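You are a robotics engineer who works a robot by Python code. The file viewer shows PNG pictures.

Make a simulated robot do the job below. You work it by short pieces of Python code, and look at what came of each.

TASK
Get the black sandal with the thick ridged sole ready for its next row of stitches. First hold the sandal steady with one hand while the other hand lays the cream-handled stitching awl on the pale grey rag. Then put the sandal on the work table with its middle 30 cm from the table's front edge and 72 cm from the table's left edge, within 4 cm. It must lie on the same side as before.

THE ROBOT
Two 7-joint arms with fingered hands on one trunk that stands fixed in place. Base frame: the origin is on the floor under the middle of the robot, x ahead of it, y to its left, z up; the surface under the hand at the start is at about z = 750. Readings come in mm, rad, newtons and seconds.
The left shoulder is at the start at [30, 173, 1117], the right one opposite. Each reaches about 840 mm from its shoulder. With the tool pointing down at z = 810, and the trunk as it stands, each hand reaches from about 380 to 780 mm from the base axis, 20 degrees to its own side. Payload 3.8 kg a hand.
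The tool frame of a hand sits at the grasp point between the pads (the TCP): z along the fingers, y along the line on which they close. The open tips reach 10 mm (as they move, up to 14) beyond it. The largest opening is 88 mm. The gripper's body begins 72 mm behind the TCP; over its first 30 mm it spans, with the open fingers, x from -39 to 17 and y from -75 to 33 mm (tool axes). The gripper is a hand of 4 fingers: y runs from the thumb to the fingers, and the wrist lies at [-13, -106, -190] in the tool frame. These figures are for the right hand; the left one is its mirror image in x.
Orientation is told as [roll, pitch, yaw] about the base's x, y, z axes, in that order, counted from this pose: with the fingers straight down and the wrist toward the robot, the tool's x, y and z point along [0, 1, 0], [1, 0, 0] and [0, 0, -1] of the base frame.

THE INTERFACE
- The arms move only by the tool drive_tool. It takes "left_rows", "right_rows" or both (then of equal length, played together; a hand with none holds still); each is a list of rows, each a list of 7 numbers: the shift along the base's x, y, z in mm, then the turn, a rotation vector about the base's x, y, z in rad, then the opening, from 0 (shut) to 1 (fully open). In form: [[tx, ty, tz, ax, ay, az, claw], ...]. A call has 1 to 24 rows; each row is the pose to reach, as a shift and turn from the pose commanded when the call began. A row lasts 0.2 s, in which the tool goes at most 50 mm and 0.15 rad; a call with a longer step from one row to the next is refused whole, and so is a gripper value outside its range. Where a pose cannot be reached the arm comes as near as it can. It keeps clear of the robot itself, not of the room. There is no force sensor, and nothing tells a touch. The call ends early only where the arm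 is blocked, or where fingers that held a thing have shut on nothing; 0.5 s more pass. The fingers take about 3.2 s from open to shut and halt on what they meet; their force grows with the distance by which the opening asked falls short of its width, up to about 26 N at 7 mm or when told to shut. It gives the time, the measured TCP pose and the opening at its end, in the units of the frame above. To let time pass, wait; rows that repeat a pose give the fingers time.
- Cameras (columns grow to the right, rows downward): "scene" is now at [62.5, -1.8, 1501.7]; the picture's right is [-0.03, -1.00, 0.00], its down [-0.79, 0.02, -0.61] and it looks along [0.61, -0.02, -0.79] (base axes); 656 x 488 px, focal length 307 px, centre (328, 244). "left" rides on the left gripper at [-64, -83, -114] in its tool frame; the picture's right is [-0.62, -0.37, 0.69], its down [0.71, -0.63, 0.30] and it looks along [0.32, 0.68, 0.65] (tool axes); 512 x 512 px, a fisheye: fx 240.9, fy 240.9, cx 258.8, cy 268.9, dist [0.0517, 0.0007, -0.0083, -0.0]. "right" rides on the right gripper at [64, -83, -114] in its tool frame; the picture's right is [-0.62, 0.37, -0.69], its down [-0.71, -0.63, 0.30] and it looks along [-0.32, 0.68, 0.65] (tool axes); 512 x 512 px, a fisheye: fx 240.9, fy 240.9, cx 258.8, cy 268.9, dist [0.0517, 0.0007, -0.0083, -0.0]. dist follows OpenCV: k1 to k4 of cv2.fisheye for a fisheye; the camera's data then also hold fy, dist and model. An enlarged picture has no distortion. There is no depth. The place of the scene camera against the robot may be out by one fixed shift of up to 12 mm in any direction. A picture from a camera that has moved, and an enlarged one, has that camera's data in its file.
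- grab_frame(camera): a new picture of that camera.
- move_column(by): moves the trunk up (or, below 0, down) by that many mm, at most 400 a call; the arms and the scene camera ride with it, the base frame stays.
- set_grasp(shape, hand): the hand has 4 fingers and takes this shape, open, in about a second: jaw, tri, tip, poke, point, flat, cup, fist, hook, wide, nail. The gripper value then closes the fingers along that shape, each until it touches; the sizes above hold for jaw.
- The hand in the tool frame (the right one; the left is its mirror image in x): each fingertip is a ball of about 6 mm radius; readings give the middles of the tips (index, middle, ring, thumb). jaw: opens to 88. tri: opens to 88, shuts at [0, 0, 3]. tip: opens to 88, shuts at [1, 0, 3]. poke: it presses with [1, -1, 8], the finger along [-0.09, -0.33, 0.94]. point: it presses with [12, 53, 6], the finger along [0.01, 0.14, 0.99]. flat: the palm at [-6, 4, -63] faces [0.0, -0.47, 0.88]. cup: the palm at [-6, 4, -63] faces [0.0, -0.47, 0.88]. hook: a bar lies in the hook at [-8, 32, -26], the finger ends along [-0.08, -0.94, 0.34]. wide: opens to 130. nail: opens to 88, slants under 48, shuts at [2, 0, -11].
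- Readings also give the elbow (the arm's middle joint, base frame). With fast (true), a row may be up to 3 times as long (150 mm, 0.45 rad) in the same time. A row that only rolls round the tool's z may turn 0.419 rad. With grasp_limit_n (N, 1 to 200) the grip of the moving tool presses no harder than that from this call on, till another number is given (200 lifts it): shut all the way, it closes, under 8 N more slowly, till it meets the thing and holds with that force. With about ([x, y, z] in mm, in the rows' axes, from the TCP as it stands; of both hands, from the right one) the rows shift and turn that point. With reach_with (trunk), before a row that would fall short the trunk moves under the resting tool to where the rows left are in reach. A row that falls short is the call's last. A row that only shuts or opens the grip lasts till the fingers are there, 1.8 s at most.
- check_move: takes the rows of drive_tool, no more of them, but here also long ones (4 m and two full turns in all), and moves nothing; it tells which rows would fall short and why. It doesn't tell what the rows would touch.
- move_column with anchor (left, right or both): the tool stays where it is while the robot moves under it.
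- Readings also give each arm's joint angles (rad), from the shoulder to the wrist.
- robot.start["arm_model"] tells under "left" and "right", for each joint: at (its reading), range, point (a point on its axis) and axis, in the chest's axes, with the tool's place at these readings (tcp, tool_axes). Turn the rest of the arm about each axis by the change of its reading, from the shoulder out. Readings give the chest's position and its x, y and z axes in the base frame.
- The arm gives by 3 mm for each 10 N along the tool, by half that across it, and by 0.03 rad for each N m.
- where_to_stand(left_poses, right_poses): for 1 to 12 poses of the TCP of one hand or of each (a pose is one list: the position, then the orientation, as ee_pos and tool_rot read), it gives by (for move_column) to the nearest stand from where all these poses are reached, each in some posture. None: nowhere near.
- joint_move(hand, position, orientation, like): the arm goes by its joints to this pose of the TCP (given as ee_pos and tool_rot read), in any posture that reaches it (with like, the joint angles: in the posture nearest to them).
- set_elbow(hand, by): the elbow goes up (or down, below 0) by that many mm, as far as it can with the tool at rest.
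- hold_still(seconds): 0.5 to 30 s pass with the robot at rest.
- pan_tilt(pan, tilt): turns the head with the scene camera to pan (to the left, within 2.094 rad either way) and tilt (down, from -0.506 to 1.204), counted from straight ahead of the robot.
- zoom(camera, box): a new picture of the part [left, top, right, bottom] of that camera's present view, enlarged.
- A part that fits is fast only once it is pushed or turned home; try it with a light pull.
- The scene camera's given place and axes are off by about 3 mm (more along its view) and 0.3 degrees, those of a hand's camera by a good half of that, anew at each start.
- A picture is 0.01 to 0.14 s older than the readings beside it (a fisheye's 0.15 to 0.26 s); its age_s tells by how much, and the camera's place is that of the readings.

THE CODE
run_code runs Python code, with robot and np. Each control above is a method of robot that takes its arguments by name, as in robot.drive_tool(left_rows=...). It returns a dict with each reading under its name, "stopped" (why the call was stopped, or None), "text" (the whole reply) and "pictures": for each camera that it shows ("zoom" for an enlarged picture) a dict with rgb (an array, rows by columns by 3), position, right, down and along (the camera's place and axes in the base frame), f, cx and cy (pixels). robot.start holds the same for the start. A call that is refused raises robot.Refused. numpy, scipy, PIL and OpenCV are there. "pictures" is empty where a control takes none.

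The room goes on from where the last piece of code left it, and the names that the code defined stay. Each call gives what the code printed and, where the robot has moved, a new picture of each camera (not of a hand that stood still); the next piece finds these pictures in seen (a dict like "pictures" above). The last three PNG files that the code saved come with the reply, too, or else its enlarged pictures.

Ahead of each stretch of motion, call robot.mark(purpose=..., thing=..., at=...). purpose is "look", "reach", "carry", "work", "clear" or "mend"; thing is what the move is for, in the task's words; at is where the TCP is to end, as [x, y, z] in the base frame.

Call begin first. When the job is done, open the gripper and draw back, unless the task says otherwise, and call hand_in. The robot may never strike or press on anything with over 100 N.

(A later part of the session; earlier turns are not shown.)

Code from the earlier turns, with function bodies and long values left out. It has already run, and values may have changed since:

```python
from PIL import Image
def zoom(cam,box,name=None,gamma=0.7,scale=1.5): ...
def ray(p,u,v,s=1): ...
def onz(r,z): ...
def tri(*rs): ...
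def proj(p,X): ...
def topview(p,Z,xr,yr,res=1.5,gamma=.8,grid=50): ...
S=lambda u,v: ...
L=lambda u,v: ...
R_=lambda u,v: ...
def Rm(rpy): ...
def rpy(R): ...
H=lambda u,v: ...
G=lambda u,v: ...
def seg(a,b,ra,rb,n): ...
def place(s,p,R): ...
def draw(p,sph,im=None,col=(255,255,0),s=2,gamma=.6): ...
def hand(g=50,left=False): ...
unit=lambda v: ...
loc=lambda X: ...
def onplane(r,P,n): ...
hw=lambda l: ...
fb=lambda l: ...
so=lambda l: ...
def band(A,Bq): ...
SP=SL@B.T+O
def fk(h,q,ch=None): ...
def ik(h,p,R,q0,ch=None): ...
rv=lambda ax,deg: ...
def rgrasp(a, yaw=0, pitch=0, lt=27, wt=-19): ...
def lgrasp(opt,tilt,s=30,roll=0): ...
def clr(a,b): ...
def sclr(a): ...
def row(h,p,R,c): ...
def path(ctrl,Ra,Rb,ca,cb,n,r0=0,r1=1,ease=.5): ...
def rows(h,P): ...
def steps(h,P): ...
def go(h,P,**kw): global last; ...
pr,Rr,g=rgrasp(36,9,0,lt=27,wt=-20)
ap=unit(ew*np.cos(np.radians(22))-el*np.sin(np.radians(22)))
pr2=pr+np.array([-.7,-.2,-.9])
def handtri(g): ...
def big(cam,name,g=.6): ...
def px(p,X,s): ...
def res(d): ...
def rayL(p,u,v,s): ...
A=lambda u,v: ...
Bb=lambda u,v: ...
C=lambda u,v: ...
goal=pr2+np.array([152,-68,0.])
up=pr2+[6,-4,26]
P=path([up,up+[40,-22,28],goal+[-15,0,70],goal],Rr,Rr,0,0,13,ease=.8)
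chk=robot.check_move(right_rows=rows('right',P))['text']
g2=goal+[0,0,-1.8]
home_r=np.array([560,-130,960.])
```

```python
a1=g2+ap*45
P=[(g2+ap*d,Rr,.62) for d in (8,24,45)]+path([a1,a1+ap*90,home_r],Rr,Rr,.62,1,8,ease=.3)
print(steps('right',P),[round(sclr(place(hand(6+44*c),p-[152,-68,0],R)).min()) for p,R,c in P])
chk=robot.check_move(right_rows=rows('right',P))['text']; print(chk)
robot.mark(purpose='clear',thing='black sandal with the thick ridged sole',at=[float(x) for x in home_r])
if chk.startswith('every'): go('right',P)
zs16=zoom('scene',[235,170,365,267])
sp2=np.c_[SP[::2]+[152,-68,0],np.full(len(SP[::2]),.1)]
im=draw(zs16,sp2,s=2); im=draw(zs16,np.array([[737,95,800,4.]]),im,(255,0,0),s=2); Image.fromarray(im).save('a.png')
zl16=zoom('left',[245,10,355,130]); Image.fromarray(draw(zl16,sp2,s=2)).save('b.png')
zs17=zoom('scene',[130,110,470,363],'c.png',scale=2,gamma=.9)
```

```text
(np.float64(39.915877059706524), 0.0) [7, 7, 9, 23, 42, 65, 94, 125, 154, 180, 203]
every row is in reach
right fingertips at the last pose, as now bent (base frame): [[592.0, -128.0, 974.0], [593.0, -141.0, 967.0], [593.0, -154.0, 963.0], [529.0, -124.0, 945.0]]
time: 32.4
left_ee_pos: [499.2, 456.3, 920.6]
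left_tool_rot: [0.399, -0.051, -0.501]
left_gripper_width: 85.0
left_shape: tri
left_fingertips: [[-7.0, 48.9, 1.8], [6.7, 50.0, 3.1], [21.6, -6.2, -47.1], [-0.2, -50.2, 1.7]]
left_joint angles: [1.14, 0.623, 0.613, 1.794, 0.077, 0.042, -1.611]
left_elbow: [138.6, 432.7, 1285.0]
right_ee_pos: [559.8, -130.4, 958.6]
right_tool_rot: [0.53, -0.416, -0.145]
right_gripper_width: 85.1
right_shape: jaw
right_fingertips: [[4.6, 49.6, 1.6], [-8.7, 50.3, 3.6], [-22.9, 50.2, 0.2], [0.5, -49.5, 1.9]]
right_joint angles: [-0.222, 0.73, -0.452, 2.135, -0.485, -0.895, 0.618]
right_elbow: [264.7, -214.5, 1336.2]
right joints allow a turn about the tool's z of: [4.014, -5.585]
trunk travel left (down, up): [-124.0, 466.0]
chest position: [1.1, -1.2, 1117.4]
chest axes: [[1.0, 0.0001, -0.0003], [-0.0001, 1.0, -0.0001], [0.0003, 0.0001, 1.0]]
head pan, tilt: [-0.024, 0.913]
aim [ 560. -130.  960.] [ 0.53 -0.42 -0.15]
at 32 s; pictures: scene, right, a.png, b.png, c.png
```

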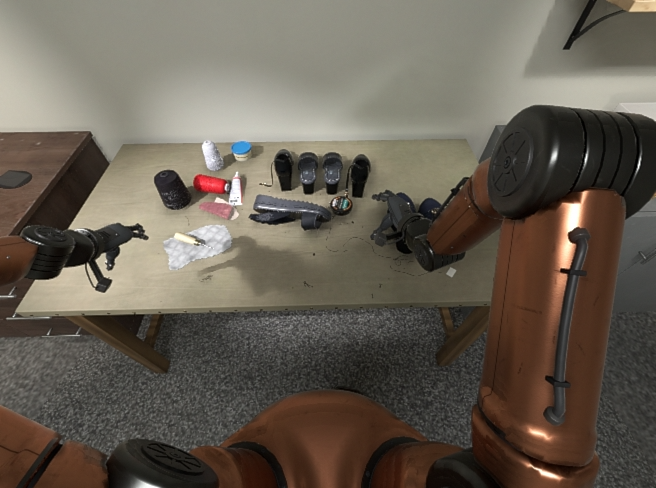

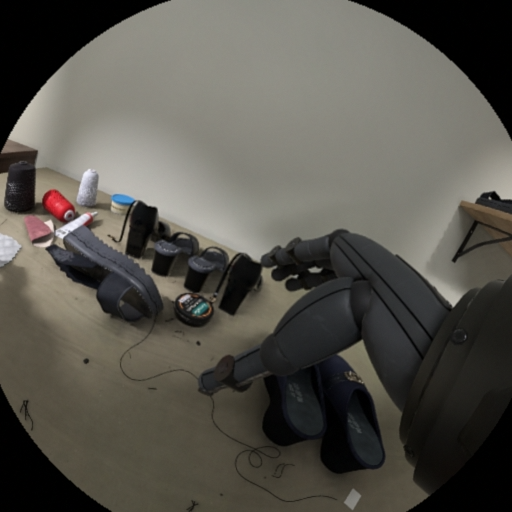

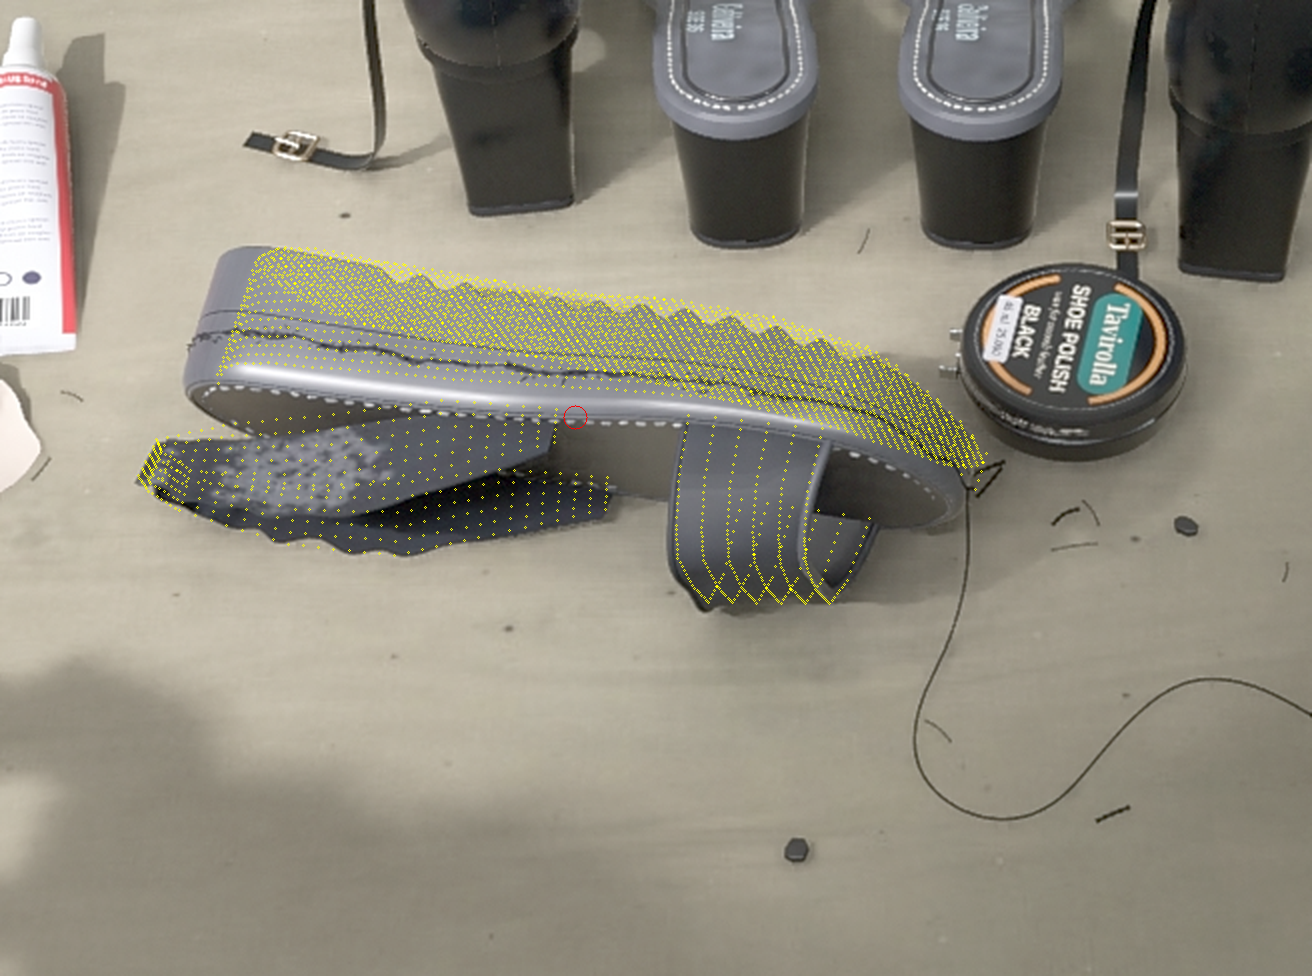

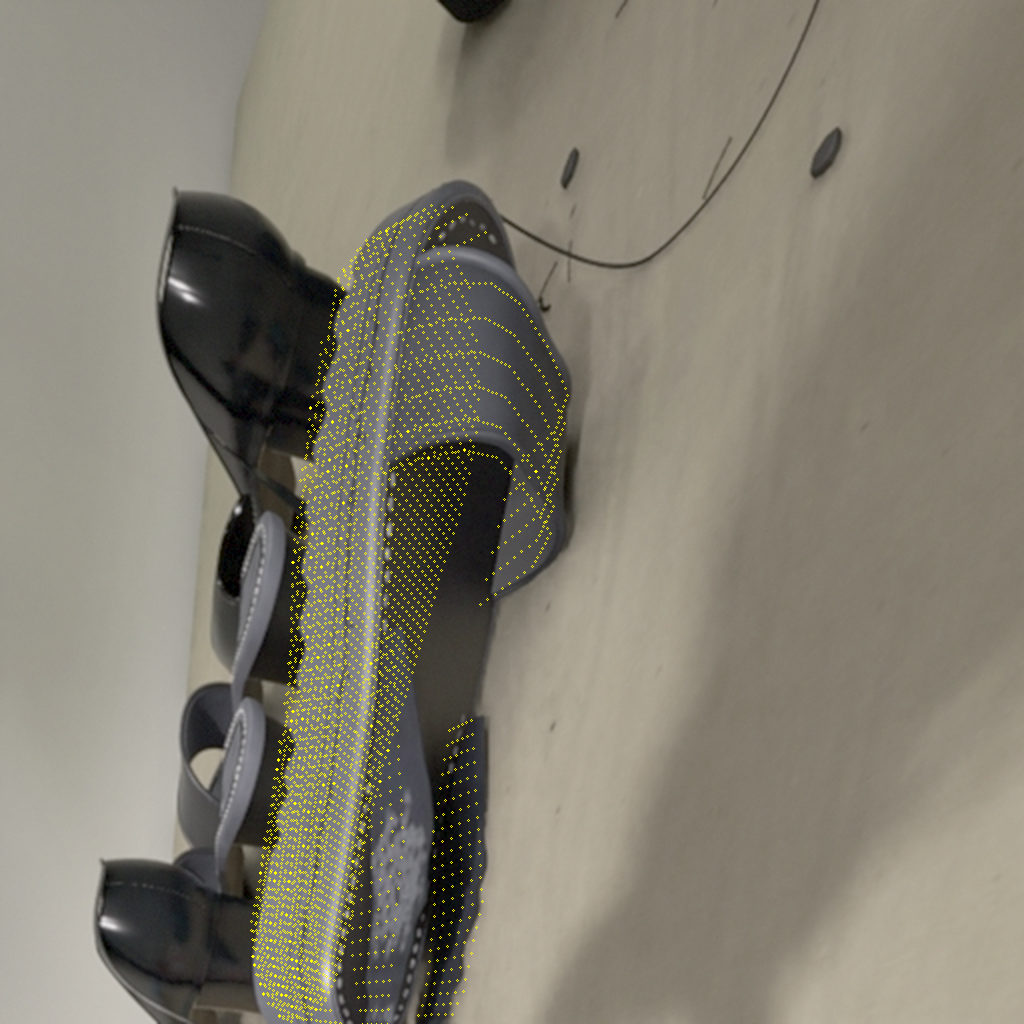

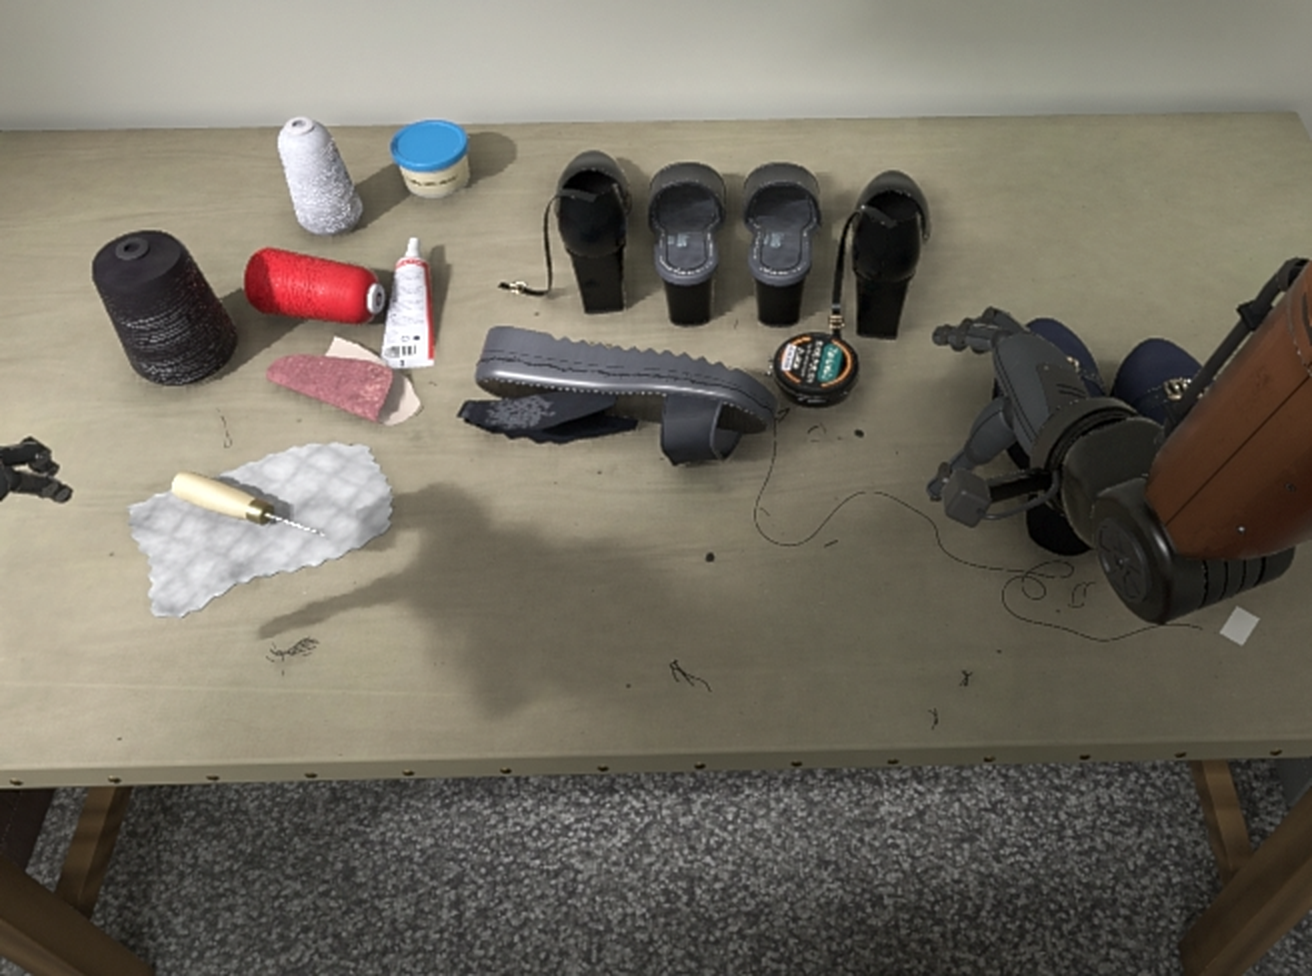

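Request:
hand_in()

```text
Handed in.
```

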